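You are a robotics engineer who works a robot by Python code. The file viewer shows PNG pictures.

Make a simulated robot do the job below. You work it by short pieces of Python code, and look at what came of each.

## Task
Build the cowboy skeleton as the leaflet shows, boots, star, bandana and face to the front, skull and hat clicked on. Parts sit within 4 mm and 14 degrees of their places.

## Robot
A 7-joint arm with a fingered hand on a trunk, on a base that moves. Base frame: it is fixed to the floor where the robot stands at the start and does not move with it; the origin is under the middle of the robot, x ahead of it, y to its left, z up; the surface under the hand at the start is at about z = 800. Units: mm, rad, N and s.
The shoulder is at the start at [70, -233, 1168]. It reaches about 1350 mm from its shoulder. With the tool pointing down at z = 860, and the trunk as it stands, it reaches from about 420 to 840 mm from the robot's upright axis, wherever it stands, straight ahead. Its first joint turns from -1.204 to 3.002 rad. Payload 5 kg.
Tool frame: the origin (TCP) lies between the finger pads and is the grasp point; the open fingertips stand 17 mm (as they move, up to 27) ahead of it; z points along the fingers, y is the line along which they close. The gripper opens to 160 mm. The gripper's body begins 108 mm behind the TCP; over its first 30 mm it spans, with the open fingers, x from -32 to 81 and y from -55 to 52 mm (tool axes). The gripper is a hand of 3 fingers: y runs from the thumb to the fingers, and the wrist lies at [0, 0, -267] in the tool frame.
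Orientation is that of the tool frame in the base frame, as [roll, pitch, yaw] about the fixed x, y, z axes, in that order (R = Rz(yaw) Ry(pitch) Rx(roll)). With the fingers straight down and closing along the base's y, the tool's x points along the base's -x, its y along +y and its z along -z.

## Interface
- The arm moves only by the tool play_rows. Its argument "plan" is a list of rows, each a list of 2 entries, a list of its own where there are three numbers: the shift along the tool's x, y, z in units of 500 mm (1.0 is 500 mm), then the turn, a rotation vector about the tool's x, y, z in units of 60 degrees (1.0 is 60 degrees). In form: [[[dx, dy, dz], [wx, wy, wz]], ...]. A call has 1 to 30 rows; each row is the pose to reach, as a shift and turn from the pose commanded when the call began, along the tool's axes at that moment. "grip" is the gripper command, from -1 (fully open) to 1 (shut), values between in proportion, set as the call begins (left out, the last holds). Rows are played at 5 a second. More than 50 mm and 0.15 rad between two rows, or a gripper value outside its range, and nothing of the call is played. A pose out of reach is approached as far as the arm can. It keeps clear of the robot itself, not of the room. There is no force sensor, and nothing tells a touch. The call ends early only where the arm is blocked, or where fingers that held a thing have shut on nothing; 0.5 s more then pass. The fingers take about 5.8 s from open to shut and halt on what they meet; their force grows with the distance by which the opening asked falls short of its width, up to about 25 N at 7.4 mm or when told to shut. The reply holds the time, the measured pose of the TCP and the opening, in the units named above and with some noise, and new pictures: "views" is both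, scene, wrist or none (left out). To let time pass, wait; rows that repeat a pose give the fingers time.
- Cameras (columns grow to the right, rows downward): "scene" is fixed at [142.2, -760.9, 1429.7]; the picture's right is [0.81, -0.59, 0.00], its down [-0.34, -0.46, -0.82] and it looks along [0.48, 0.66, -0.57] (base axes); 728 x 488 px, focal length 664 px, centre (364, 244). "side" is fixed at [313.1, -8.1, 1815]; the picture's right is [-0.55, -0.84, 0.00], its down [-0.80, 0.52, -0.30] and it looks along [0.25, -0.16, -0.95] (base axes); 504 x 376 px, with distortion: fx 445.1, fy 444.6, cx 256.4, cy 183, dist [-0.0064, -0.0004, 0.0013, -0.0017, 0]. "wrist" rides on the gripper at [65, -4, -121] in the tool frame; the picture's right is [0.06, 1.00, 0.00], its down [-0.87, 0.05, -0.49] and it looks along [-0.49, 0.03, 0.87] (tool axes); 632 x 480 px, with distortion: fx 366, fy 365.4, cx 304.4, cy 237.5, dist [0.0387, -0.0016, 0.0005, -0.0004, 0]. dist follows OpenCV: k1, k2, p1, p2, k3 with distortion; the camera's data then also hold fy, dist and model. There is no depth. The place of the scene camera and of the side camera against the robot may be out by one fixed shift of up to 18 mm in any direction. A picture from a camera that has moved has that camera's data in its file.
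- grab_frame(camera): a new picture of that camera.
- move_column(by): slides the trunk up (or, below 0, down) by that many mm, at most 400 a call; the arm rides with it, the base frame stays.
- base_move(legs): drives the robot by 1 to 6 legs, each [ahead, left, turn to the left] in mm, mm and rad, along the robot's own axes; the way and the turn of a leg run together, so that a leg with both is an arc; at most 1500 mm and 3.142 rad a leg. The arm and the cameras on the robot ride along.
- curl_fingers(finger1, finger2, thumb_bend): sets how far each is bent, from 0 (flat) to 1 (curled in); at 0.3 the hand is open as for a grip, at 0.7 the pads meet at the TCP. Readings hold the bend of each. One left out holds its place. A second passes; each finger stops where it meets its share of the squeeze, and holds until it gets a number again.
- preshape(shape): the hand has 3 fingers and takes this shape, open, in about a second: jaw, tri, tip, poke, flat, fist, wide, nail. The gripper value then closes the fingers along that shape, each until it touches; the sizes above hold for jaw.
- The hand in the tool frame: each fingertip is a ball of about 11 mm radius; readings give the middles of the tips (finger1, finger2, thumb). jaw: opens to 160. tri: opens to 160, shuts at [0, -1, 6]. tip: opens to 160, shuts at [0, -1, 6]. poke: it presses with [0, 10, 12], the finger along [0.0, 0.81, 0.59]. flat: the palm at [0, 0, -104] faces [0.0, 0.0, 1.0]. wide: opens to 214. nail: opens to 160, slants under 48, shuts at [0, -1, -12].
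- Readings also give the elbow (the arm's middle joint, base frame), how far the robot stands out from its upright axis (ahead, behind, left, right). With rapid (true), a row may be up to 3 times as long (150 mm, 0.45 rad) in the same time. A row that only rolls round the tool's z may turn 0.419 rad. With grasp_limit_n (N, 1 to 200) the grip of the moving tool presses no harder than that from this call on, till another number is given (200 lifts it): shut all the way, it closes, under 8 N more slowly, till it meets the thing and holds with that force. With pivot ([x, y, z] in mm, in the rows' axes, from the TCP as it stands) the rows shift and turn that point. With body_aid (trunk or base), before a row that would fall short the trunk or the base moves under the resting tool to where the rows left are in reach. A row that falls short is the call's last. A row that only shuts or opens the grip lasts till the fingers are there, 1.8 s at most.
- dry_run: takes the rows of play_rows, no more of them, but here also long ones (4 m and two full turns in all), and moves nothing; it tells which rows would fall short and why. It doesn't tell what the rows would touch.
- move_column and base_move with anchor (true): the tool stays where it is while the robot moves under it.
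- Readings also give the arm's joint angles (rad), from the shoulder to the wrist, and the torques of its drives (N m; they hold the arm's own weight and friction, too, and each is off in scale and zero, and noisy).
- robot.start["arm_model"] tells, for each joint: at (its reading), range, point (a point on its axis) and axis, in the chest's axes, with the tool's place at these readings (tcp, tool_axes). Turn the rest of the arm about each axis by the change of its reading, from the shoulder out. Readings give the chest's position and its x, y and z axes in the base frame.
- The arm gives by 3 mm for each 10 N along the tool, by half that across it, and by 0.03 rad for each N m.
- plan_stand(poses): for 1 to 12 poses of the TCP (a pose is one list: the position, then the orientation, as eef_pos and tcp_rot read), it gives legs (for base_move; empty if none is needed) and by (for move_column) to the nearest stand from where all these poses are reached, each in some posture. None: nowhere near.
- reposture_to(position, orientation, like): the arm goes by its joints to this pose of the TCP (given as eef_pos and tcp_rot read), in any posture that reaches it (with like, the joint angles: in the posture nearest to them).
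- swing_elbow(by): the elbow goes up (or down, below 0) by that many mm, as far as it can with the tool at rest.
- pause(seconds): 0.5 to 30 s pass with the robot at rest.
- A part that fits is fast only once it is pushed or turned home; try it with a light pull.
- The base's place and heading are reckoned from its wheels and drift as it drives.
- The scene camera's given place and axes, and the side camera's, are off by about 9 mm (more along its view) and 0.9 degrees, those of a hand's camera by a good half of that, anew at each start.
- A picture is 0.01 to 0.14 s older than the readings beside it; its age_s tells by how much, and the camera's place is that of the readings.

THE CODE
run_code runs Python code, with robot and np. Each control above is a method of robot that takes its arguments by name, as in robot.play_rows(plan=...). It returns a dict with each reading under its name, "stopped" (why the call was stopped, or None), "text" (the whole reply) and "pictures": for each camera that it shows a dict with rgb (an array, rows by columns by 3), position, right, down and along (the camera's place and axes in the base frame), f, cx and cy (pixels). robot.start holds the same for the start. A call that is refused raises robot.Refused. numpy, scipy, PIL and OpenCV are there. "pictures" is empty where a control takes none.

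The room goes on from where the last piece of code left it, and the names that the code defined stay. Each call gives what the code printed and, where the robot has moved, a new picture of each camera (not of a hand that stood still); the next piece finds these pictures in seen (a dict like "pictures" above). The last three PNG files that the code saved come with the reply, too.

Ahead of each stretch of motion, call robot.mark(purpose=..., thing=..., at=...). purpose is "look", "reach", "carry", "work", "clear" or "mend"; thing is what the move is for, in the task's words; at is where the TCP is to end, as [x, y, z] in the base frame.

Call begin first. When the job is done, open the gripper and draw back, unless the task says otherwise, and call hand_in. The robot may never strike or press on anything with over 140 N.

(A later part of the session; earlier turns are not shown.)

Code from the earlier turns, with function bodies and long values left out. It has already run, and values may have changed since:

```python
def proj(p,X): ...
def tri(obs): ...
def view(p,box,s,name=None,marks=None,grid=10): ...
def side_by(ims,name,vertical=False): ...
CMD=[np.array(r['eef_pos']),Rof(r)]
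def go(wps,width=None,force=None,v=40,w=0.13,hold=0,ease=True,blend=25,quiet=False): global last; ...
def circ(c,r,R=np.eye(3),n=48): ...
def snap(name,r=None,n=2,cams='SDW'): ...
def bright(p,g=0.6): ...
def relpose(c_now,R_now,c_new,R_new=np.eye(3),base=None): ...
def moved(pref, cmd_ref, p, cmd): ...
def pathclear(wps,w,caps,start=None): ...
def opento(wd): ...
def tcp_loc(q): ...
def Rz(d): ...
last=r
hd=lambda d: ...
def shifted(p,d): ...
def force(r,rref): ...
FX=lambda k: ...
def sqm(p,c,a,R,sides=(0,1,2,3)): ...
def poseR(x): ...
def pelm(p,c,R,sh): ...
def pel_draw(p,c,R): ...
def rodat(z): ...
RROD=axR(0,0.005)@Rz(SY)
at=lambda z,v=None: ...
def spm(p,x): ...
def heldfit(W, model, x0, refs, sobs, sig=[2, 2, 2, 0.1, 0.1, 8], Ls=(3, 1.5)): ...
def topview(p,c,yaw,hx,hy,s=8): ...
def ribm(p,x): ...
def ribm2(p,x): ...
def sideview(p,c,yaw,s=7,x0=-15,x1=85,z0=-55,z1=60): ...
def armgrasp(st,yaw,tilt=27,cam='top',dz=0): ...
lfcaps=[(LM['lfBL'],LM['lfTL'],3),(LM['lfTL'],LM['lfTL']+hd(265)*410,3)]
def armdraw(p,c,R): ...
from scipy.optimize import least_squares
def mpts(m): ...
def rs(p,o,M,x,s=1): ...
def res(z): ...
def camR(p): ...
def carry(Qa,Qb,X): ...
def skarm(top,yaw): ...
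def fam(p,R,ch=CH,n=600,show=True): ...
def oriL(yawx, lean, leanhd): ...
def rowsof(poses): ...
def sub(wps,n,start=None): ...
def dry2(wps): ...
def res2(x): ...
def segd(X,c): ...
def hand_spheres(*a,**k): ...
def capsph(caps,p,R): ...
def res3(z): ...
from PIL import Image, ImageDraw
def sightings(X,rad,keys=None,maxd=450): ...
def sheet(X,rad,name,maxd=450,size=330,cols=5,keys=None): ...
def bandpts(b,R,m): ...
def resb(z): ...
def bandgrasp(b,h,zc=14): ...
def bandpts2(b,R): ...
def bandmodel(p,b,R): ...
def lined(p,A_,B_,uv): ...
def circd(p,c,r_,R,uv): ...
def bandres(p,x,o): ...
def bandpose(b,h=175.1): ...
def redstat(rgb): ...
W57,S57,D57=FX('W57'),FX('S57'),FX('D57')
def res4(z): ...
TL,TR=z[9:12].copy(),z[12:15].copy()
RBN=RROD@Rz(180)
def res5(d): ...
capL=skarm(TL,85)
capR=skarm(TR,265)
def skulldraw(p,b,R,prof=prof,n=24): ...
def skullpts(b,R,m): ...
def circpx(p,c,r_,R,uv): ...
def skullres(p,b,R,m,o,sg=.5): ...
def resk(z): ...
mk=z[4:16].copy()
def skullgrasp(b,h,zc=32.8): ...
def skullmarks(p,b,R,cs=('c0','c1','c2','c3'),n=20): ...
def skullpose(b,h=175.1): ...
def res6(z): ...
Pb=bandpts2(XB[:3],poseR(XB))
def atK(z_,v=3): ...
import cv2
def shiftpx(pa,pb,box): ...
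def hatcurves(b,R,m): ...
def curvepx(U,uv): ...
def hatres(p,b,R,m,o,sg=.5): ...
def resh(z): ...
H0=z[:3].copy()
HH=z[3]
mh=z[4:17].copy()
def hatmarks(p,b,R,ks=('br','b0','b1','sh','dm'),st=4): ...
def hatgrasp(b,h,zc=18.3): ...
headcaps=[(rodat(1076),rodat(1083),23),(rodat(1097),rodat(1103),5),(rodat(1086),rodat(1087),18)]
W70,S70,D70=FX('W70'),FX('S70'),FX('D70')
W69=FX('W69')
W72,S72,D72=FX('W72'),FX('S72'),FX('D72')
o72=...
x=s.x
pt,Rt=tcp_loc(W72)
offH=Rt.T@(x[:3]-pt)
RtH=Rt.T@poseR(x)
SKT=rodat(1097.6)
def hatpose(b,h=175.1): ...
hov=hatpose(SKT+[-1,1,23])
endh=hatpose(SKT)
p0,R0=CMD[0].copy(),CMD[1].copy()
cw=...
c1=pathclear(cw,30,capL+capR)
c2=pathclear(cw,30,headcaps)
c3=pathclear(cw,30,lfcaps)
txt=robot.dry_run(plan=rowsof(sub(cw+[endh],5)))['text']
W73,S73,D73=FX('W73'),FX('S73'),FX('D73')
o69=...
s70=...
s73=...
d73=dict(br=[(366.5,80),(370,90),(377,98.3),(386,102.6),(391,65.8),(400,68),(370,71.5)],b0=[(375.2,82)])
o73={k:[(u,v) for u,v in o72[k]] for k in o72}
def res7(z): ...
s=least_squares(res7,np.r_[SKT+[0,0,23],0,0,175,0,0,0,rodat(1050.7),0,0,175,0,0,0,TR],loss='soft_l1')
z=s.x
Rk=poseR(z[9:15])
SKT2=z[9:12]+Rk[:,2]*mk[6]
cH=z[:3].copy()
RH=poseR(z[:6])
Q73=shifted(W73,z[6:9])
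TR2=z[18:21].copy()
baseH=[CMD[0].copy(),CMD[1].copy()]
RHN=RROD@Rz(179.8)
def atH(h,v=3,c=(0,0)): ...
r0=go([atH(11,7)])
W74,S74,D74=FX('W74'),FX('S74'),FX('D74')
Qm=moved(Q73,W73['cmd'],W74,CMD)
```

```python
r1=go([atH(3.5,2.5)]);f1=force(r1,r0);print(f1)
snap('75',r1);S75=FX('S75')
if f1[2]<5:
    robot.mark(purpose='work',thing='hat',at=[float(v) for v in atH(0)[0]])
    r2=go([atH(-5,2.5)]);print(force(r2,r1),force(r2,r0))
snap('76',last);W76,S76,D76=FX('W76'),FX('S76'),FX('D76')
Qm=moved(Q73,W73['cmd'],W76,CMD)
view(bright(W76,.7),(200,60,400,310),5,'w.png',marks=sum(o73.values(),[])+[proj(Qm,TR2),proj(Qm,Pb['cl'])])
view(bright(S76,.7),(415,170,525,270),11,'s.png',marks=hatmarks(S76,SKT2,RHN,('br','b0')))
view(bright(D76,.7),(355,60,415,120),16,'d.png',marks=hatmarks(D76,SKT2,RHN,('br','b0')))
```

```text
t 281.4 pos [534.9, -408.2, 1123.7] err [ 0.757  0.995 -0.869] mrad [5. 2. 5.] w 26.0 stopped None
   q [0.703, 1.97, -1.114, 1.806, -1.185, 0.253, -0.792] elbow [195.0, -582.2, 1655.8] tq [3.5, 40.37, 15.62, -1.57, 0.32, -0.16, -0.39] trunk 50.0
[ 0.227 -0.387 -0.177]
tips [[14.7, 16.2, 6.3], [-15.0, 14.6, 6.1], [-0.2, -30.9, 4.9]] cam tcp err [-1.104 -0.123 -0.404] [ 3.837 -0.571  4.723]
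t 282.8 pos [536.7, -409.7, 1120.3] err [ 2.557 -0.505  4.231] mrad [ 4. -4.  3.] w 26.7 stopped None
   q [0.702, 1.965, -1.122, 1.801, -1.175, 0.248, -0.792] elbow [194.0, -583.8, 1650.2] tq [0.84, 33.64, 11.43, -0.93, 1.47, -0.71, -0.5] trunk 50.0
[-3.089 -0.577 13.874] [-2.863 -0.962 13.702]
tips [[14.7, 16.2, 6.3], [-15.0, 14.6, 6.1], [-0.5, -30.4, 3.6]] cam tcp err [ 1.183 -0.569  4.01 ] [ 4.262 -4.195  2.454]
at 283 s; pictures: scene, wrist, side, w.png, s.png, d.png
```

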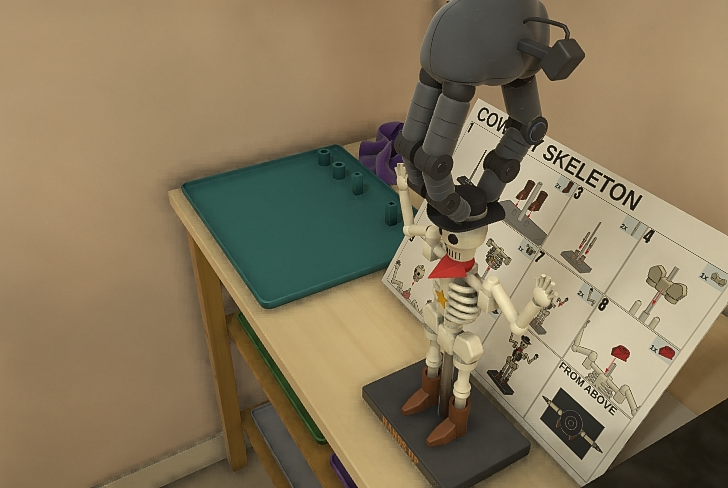

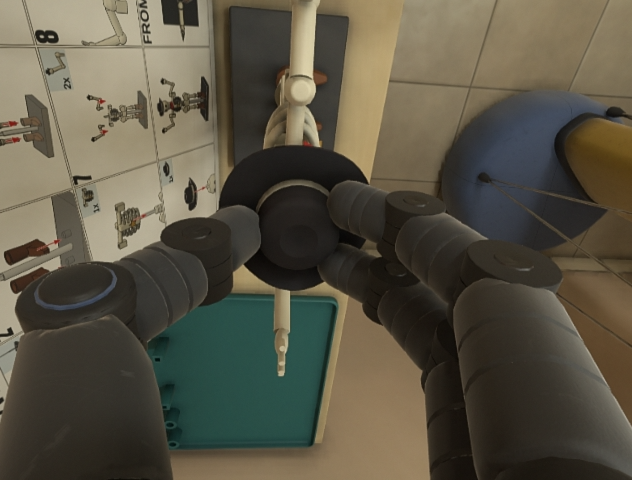

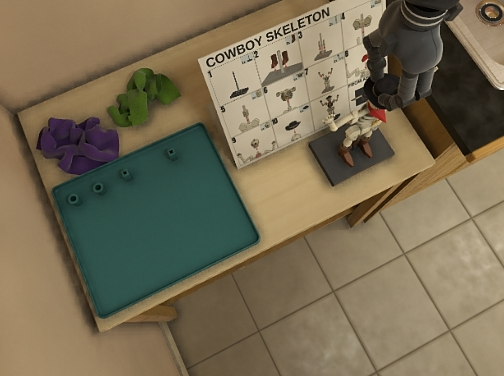

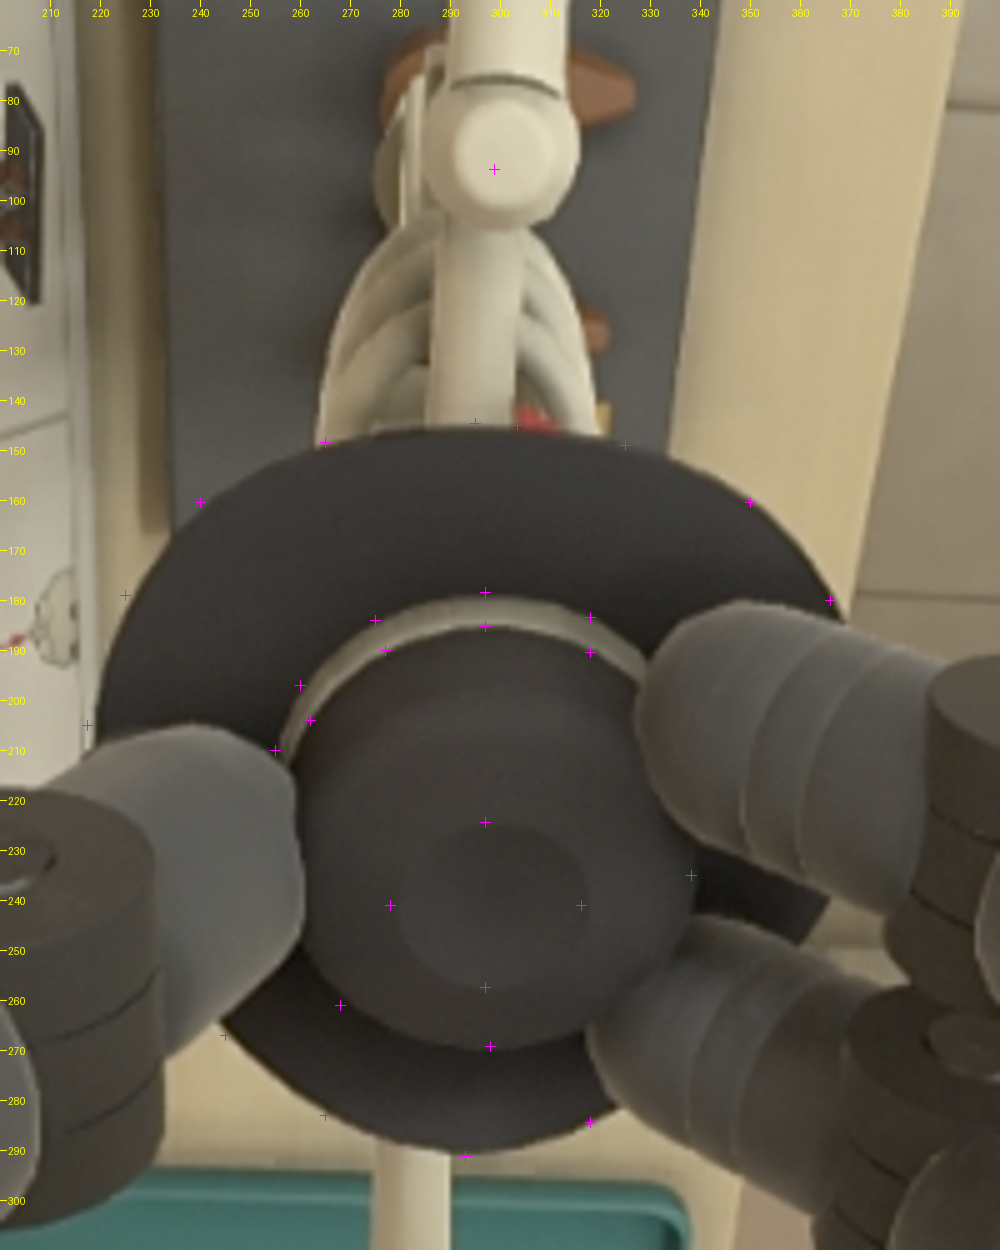

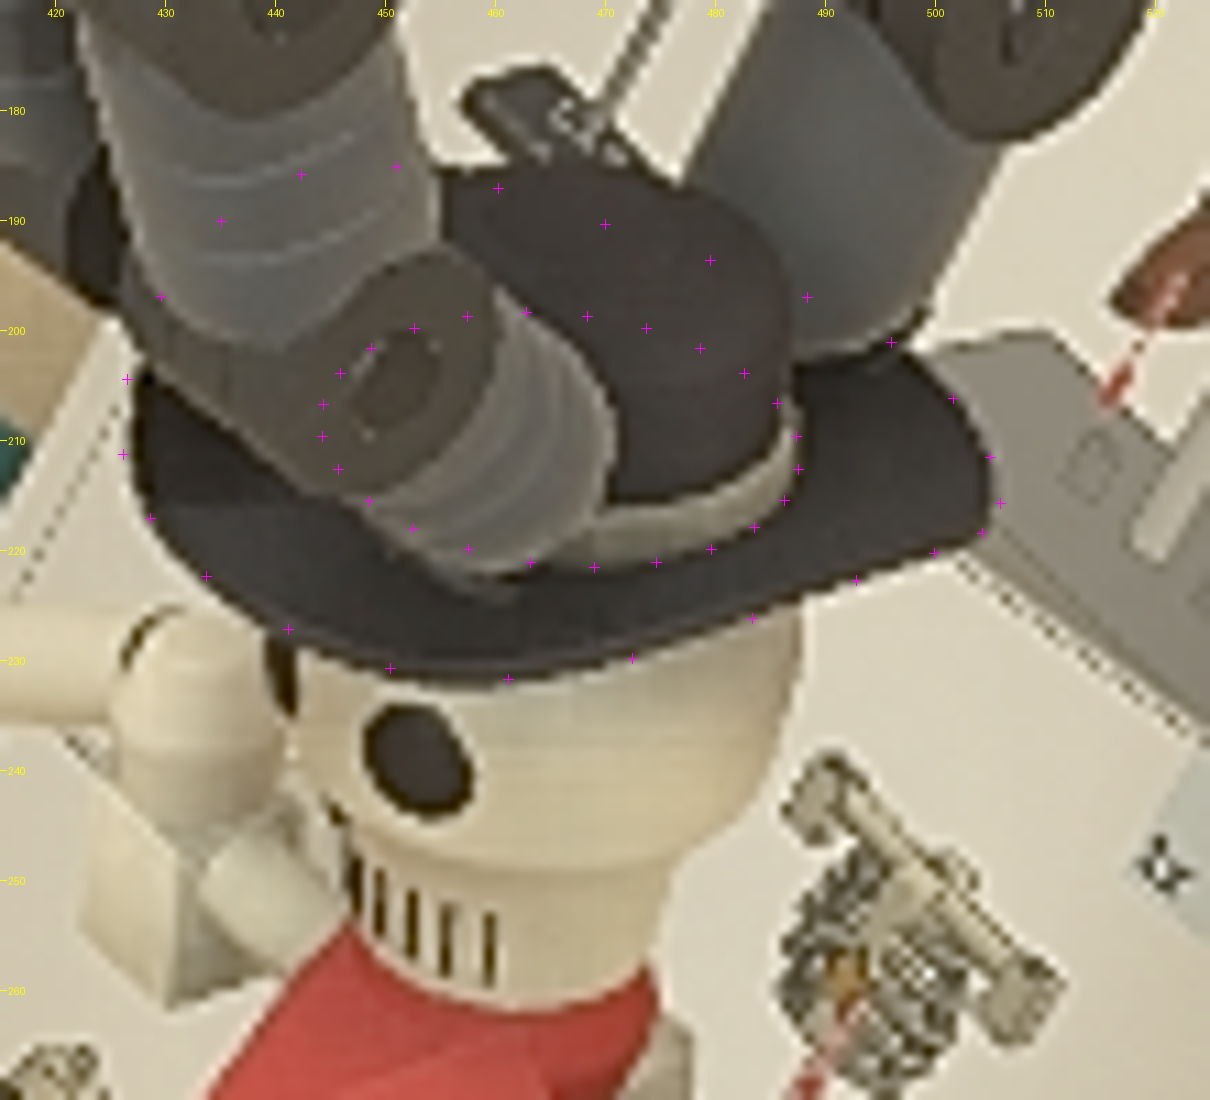

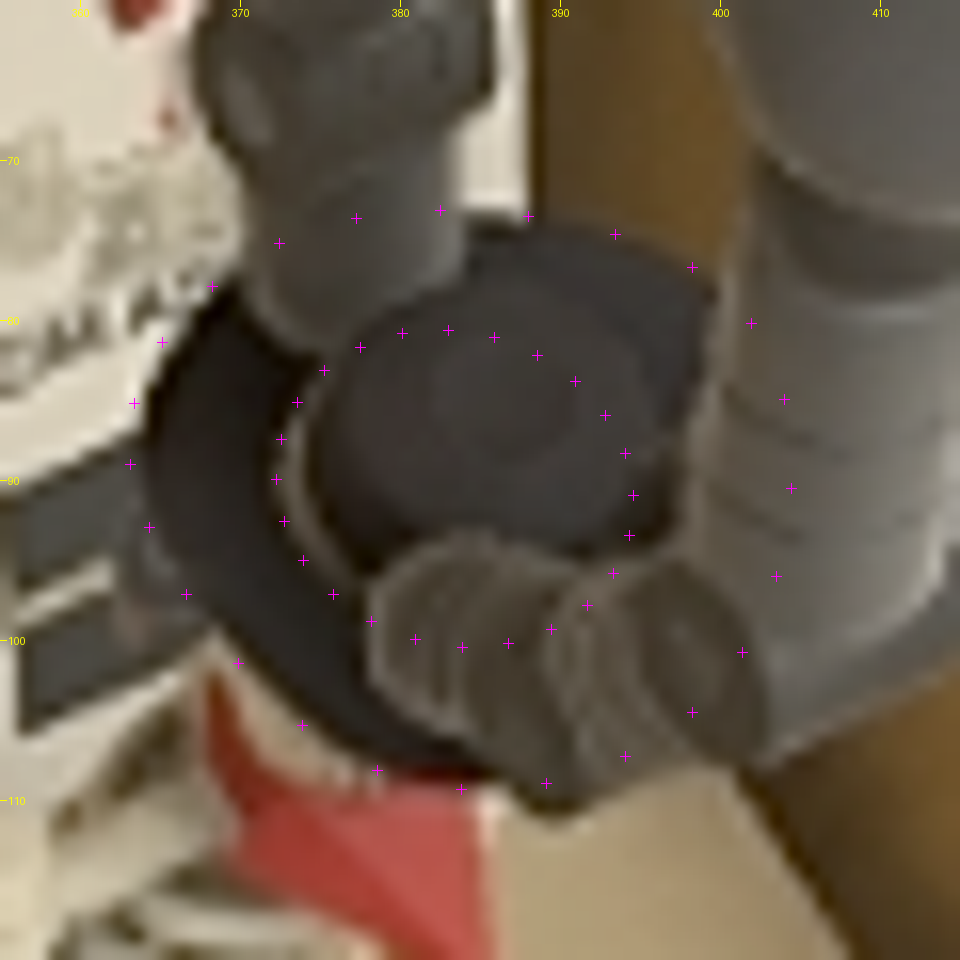

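```python
r3=go([atH(2.1,2.5)]);print(force(r3,r1),force(r3,r0))
snap('77',r3);W77,S77,D77=FX('W77'),FX('S77'),FX('D77')
for n,b in dict(brimR=(492,205,510,226),brimF=(455,226,485,238),hatband=(472,208,491,225),teeth=(450,249,463,260),band=(425,266,450,281),star=(433,287,450,311),plate=(355,378,385,402),hand=(520,110,556,145)).items(): print(n,shiftpx(S76,S77,b))
print('hand vs free',shiftpx(S75,S77,(520,108,556,143)))
view(bright(S77,.7),(415,170,525,270),11,'s.png',marks=hatmarks(S77,SKT2,RHN,('br','b0')))
```

```text
t 283.6 pos [536.7, -409.7, 1120.8] err [ 2.557 -0.505 -2.369] mrad [ 5. -3.  4.] w 26.3 stopped None
   q [0.7, 1.969, -1.117, 1.805, -1.178, 0.251, -0.792] elbow [194.7, -582.9, 1652.2] tq [5.43, 42.13, 18.19, -1.7, 1.0, -0.23, -0.5] trunk 50.0
[-1.754 -1.078 -4.042] [-1.528 -1.463 -4.217]
tips [[14.7, 16.2, 6.3], [-15.0, 14.6, 6.1], [-0.5, -30.4, 3.6]] cam tcp err [ 1.033 -0.417 -2.098] [ 5.635 -1.703  4.635]
brimR (array([0., 0.]), 0.001)
brimF (array([0.12, 0.06]), 0.002)
hatband (array([0., 0.]), 0.002)
teeth (array([0., 0.]), 0.001)
band (array([0., 0.]), 0.0)
star (array([0., 0.]), 0.001)
plate (array([0., 0.]), 0.0)
hand (array([ 0.19, -0.06]), 0.003)
hand vs free (array([0.25, 3.94]), 0.279)
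at 284 s; pictures: scene, wrist, side, s.png
```

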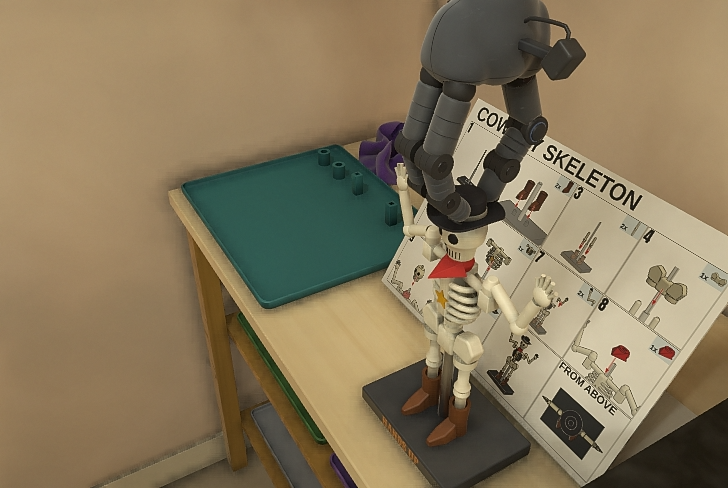

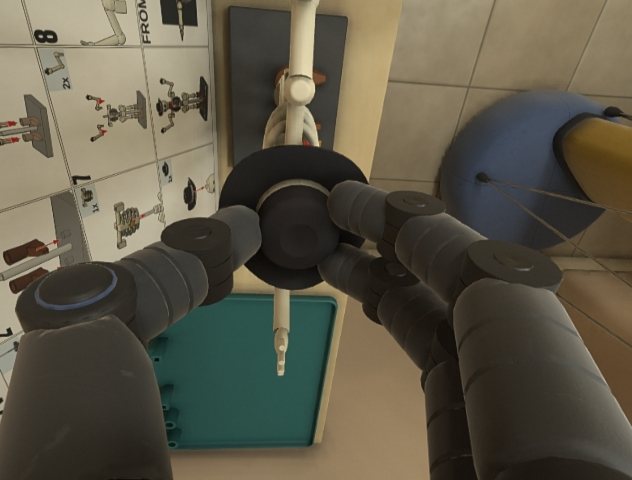

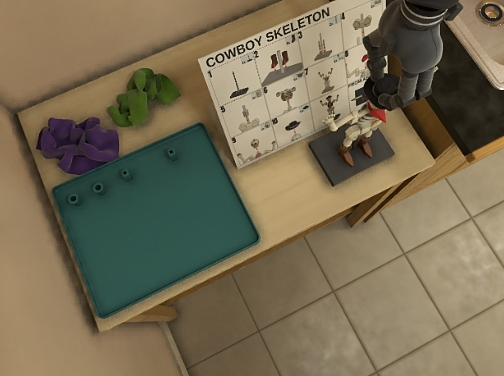

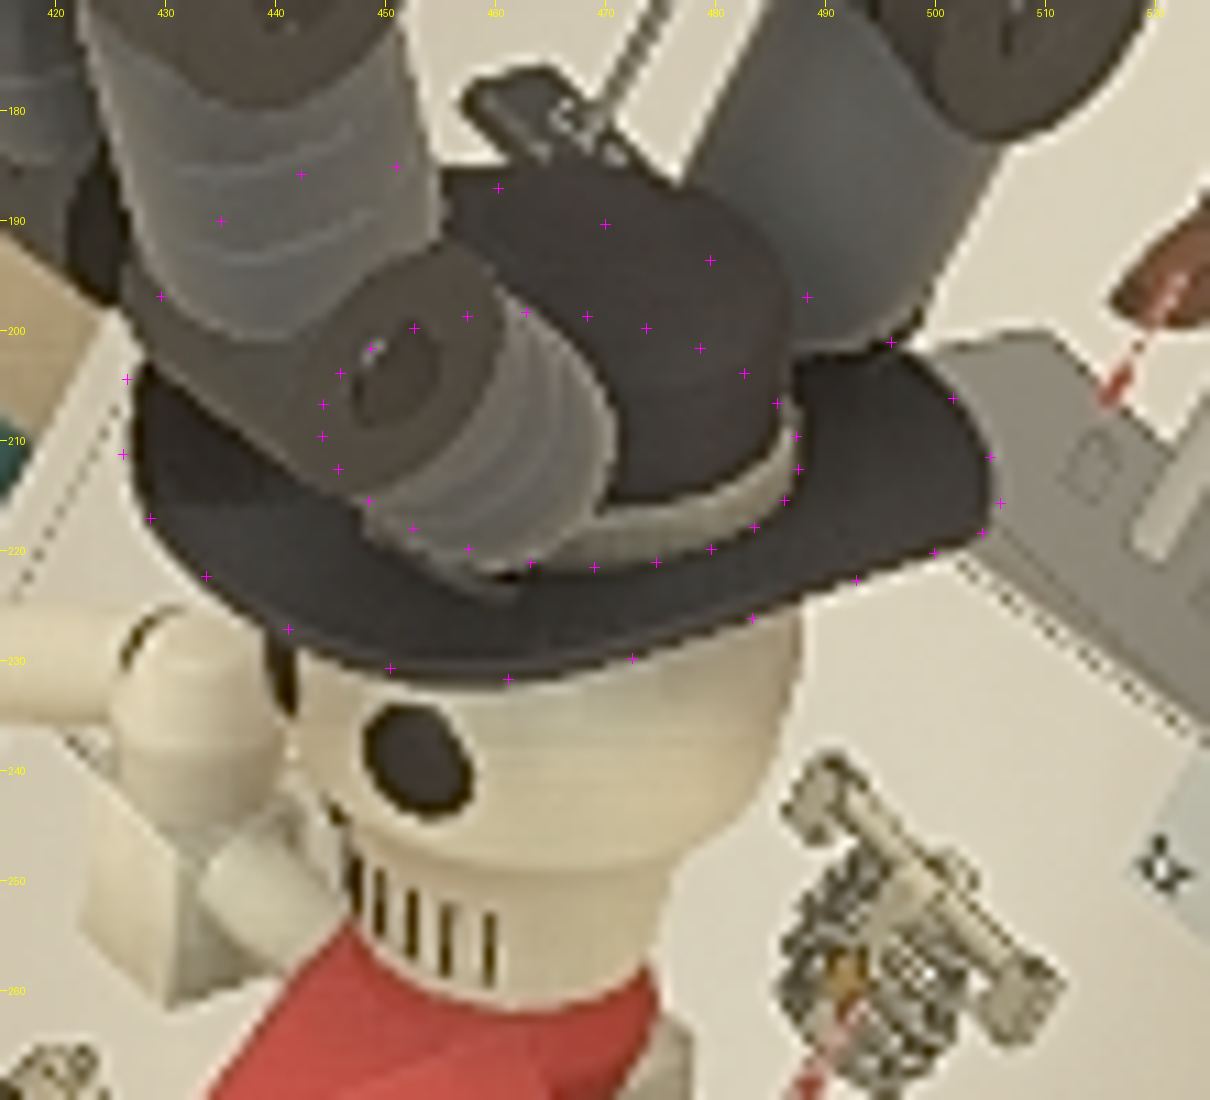

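```python
EXTRA=[]
p0,R0=CMD[0].copy(),CMD[1].copy()
wps=[(p0+[0,0,45],R0,18),(np.array([465,-405,1250.]),oriL(265,10,200),32)]
txt=robot.dry_run(plan=rowsof(sub(wps,8)))['text'];print(txt);assert txt.startswith('every')
print(pathclear(wps,160,capL+capR),pathclear(wps,160,lfcaps))
robot.mark(purpose='clear',thing='hat',at=[465.,-405.,1250.])
opento(60)
r=go(wps,width=160)
snap('78',r);W78,S78,D78=FX('W78'),FX('S78'),FX('D78')
for n,b in dict(brimR=(495,207,510,226),brimF=(455,226,485,238),teeth=(450,249,463,260),band=(425,266,450,281),star=(433,287,450,311),plate=(355,378,385,402)).items(): print(n,shiftpx(S76,S78,b))
view(bright(S78,.85),(350,150,590,488),4,'s.png')
view(bright(D78,.85),(295,50,450,195),7,'d.png')
```

```text
every row is in reach
fingertips at the last pose, as now bent (base frame): [[450.0, -418.0, 1240.0], [453.0, -389.0, 1243.0], [497.0, -408.0, 1251.0]]
(108.6, 0, array([  0.   , -93.404,   3.883,  12.1  ]), array([ 534.143, -409.195, 1140.237])) (144.9, 1, array([  0.   , -93.404,   3.883,  12.1  ]), array([ 534.143, -409.195, 1140.237]))
t 285.0 pos [535.3, -408.9, 1123.1] err [ 1.157  0.295 -0.069] mrad [ 5. -3.  4.] w 60.7 stopped None
   q [0.7, 1.969, -1.114, 1.803, -1.183, 0.253, -0.792] elbow [194.7, -582.9, 1652.2] tq [3.48, 40.67, 15.42, -0.85, 0.17, -0.25, -0.54] trunk 50.0
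t 287.7 pos [464.6, -406.2, 1250.3] err [-0.4 -1.2  0.3] mrad [-2. -1.  3.] w 158.7 stopped None
   q [0.888, 2.267, -1.127, 2.117, -1.086, 0.218, -0.698] elbow [35.5, -624.6, 1722.0] tq [-9.25, 28.68, 15.42, -2.56, 0.98, -0.58, -0.41] trunk 50.0
tips [[15.7, 91.0, 6.1], [-14.5, 90.4, 5.9], [0.2, -91.3, 4.7]] cam tcp err [-0.815 -0.504  1.038] [ 0.557 -3.166  2.888]
brimR (array([0.06, 0.  ]), 0.003)
brimF (array([0.19, 0.25]), 0.007)
teeth (array([0., 0.]), 0.02)
band (array([-0.06,  0.06]), 0.031)
star (array([-0.06, -0.06]), 0.236)
plate (array([0., 0.]), 0.001)
at 288 s; pictures: scene, wrist, side, s.png, d.png
```

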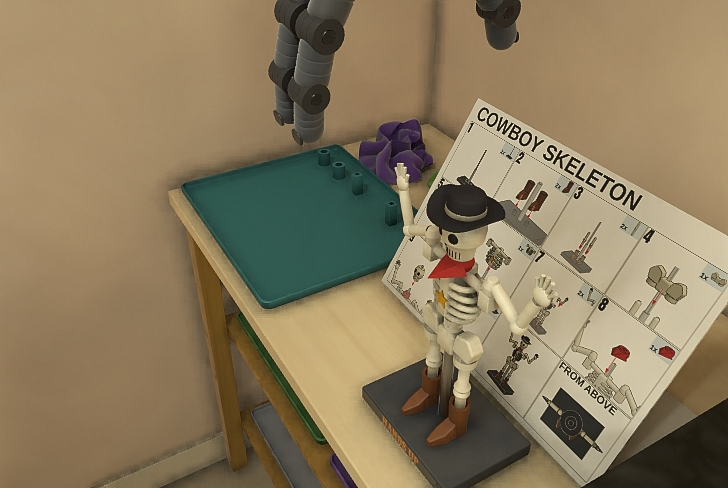

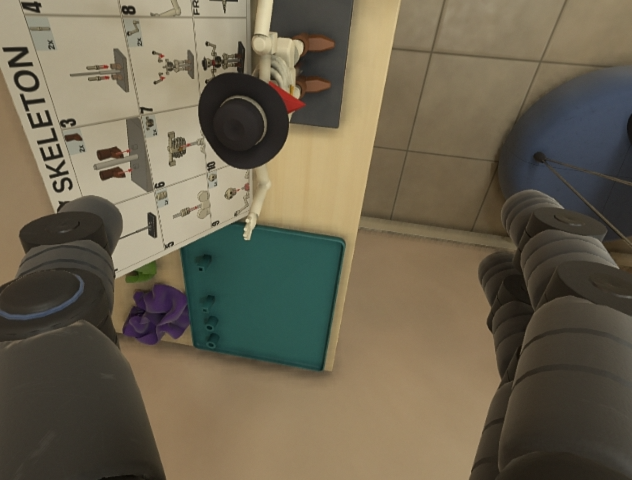

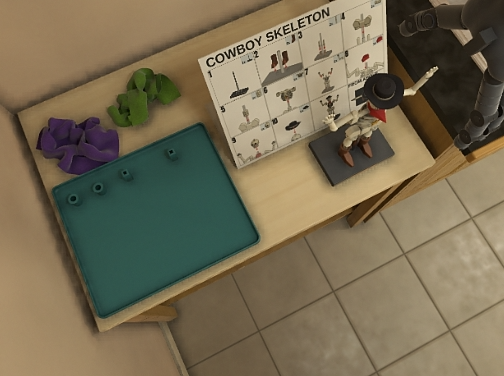

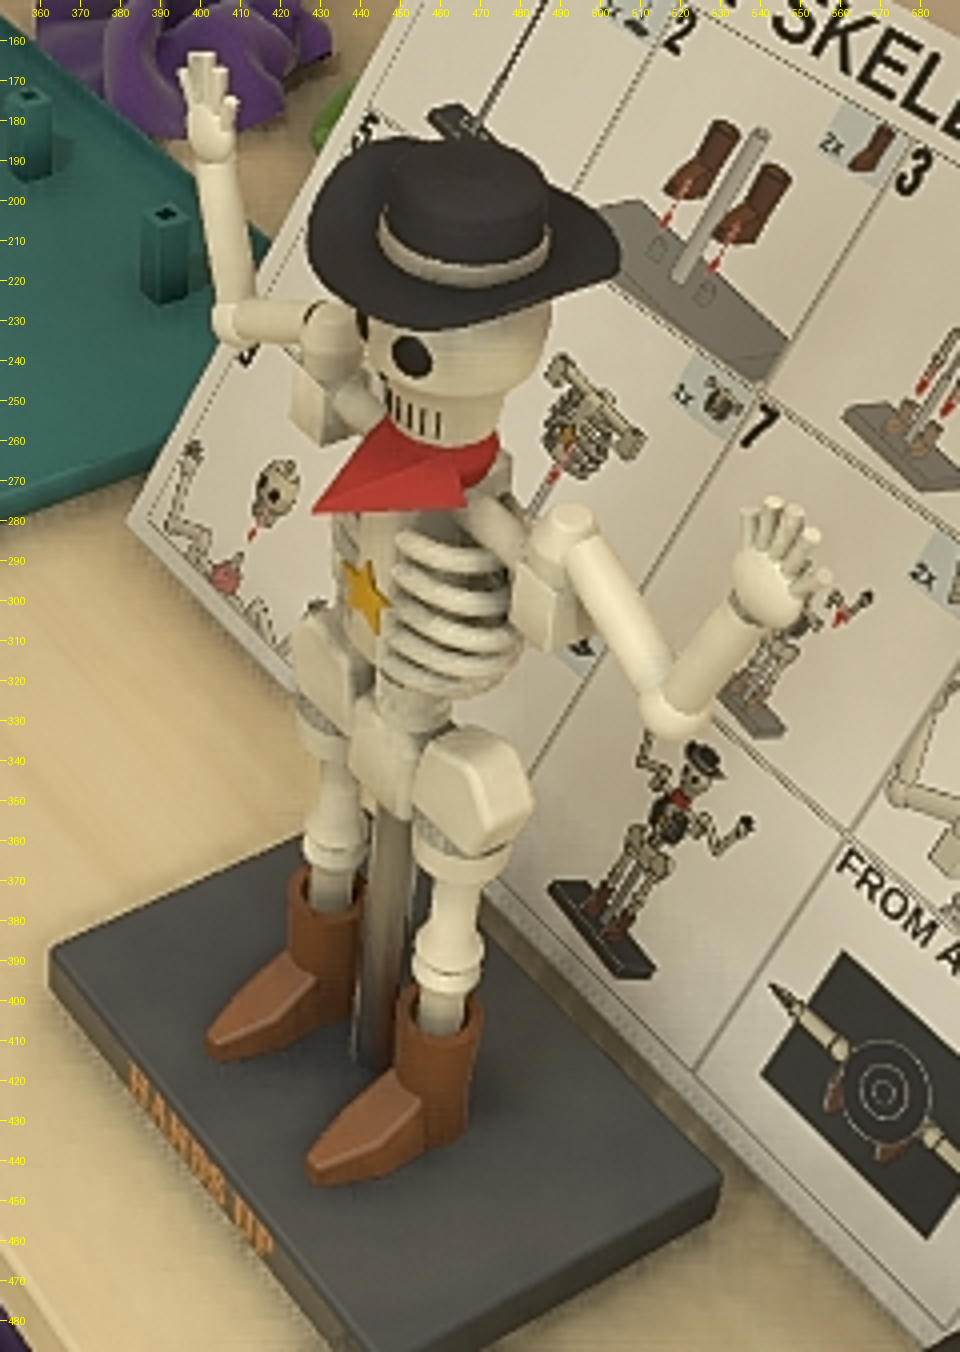

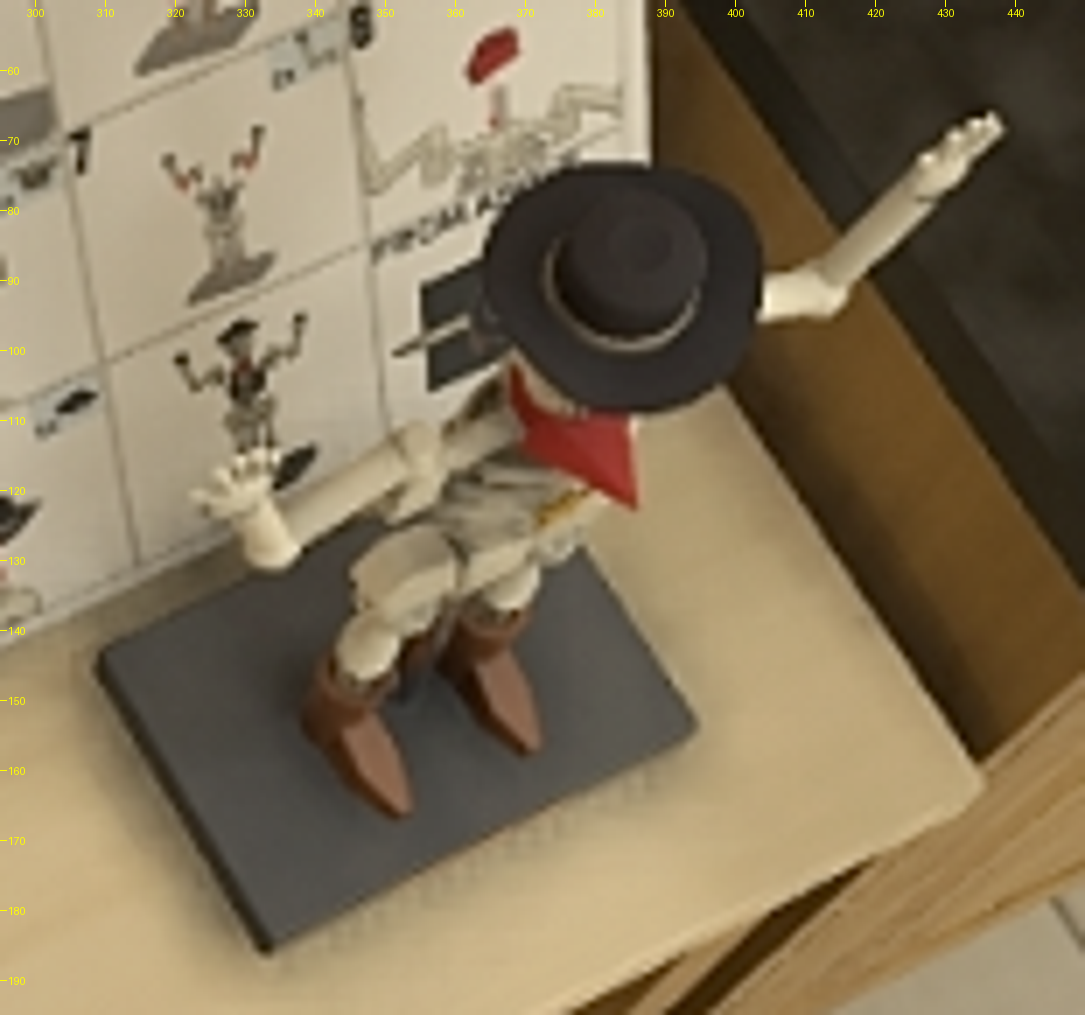

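```python
def tv(p,c,hx,hy,s):
    # top view, stand's front pointing down
    xs=np.arange(-hx,hx,1/s);ys=np.arange(-hy,hy,1/s);X,Y=np.meshgrid(xs,ys)
    P=np.array(c,float)+X[...,None]*hd(265.1)+Y[...,None]*hd(175.1);U=proj(p,P.reshape(-1,3)).reshape(X.shape+(2,)).astype(np.float32)
    im=Image.fromarray(cv2.remap(np.asarray(p['rgb'],np.uint8),U[...,0]-.5,U[...,1]-.5,cv2.INTER_CUBIC));d=ImageDraw.Draw(im)
    for v in range(-int(hx)//10*10,int(hx),10): d.line([((v+hx)*s,0),((v+hx)*s,im.size[1])],fill=(0,255,255));d.text(((v+hx)*s+2,2),str(v),fill=(255,255,0))
    return im
side_by([tv(bright(W57,.7),[520,-409.6,826],50,45,7),tv(bright(W78,.7),[520,-409.6,826],50,45,7)],'w.png')
S40=FX('S40')
for n,b in dict(bootL=(398,390,430,418),bootR=(424,418,456,450),plate=(355,378,385,402),leaflet=(470,95,520,135),tray=(175,175,215,215),cloth=(355,118,400,160)).items(): print(n,shiftpx(S40,S78,b))
for nm,top,s_,d_ in [('L',TL,(402.3,182),(330,121.3)),('R',TR,(542.5,297),(429.6,73.8))]:
    X=tri([(S78,s_),(D78,d_)]);v=X[0]-top;print(nm,np.round(v,1),round(np.degrees(np.arctan2(v[1],v[0]))%360,1),X[1])
```

```text
bootL (array([-0.06,  0.06]), 0.002)
bootR (array([-0.06,  0.06]), 0.004)
plate (array([0., 0.]), 0.0)
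leaflet (array([2.06, 3.  ]), 1.659)
tray (array([0.06, 0.12]), 0.002)
cloth (array([0.06, 0.12]), 0.088)
L [ 5.3 59.3 24.2] 84.9 [1.0, 1.0]
R [ -6.6 -60.9  23.3] 263.8 [0.7, 0.7]
at 288 s; pictures: w.png
```

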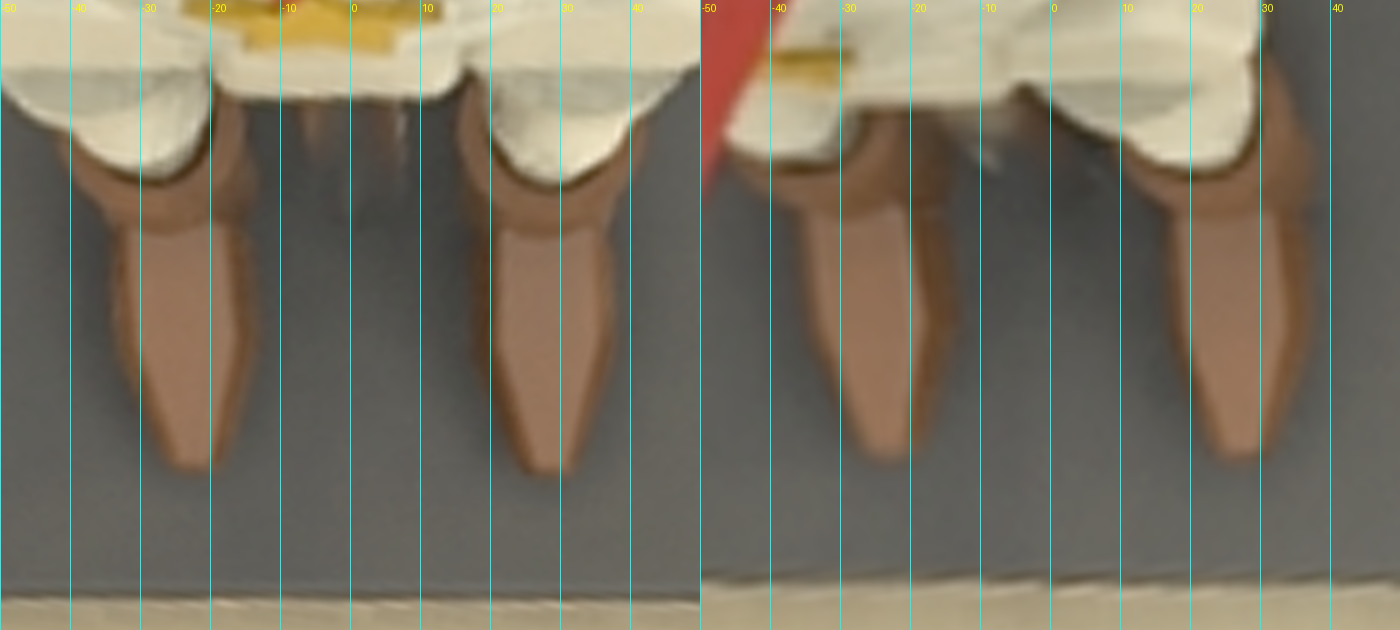

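```python
for k in ['S8','S26','S42']:
    print(k,shiftpx(FX(k),S78,(470,95,520,135)),shiftpx(FX(k),S78,(590,170,650,220)),shiftpx(FX(k),S78,(355,378,385,402)))
```

```text
S8 (array([0., 0.]), 0.03) (array([0., 0.]), 0.031) (array([0., 0.]), 0.0)
S26 (array([0., 0.]), 0.001) (array([0., 0.]), 0.024) (array([0.06, 0.  ]), 0.002)
S42 (array([0., 0.]), 0.127) (array([0., 0.]), 0.029) (array([-0.06,  0.12]), 0.002)
at 288 s; pictures: none, as the robot has not moved
```

Request:
hand_in()

```text
Handed in.
```

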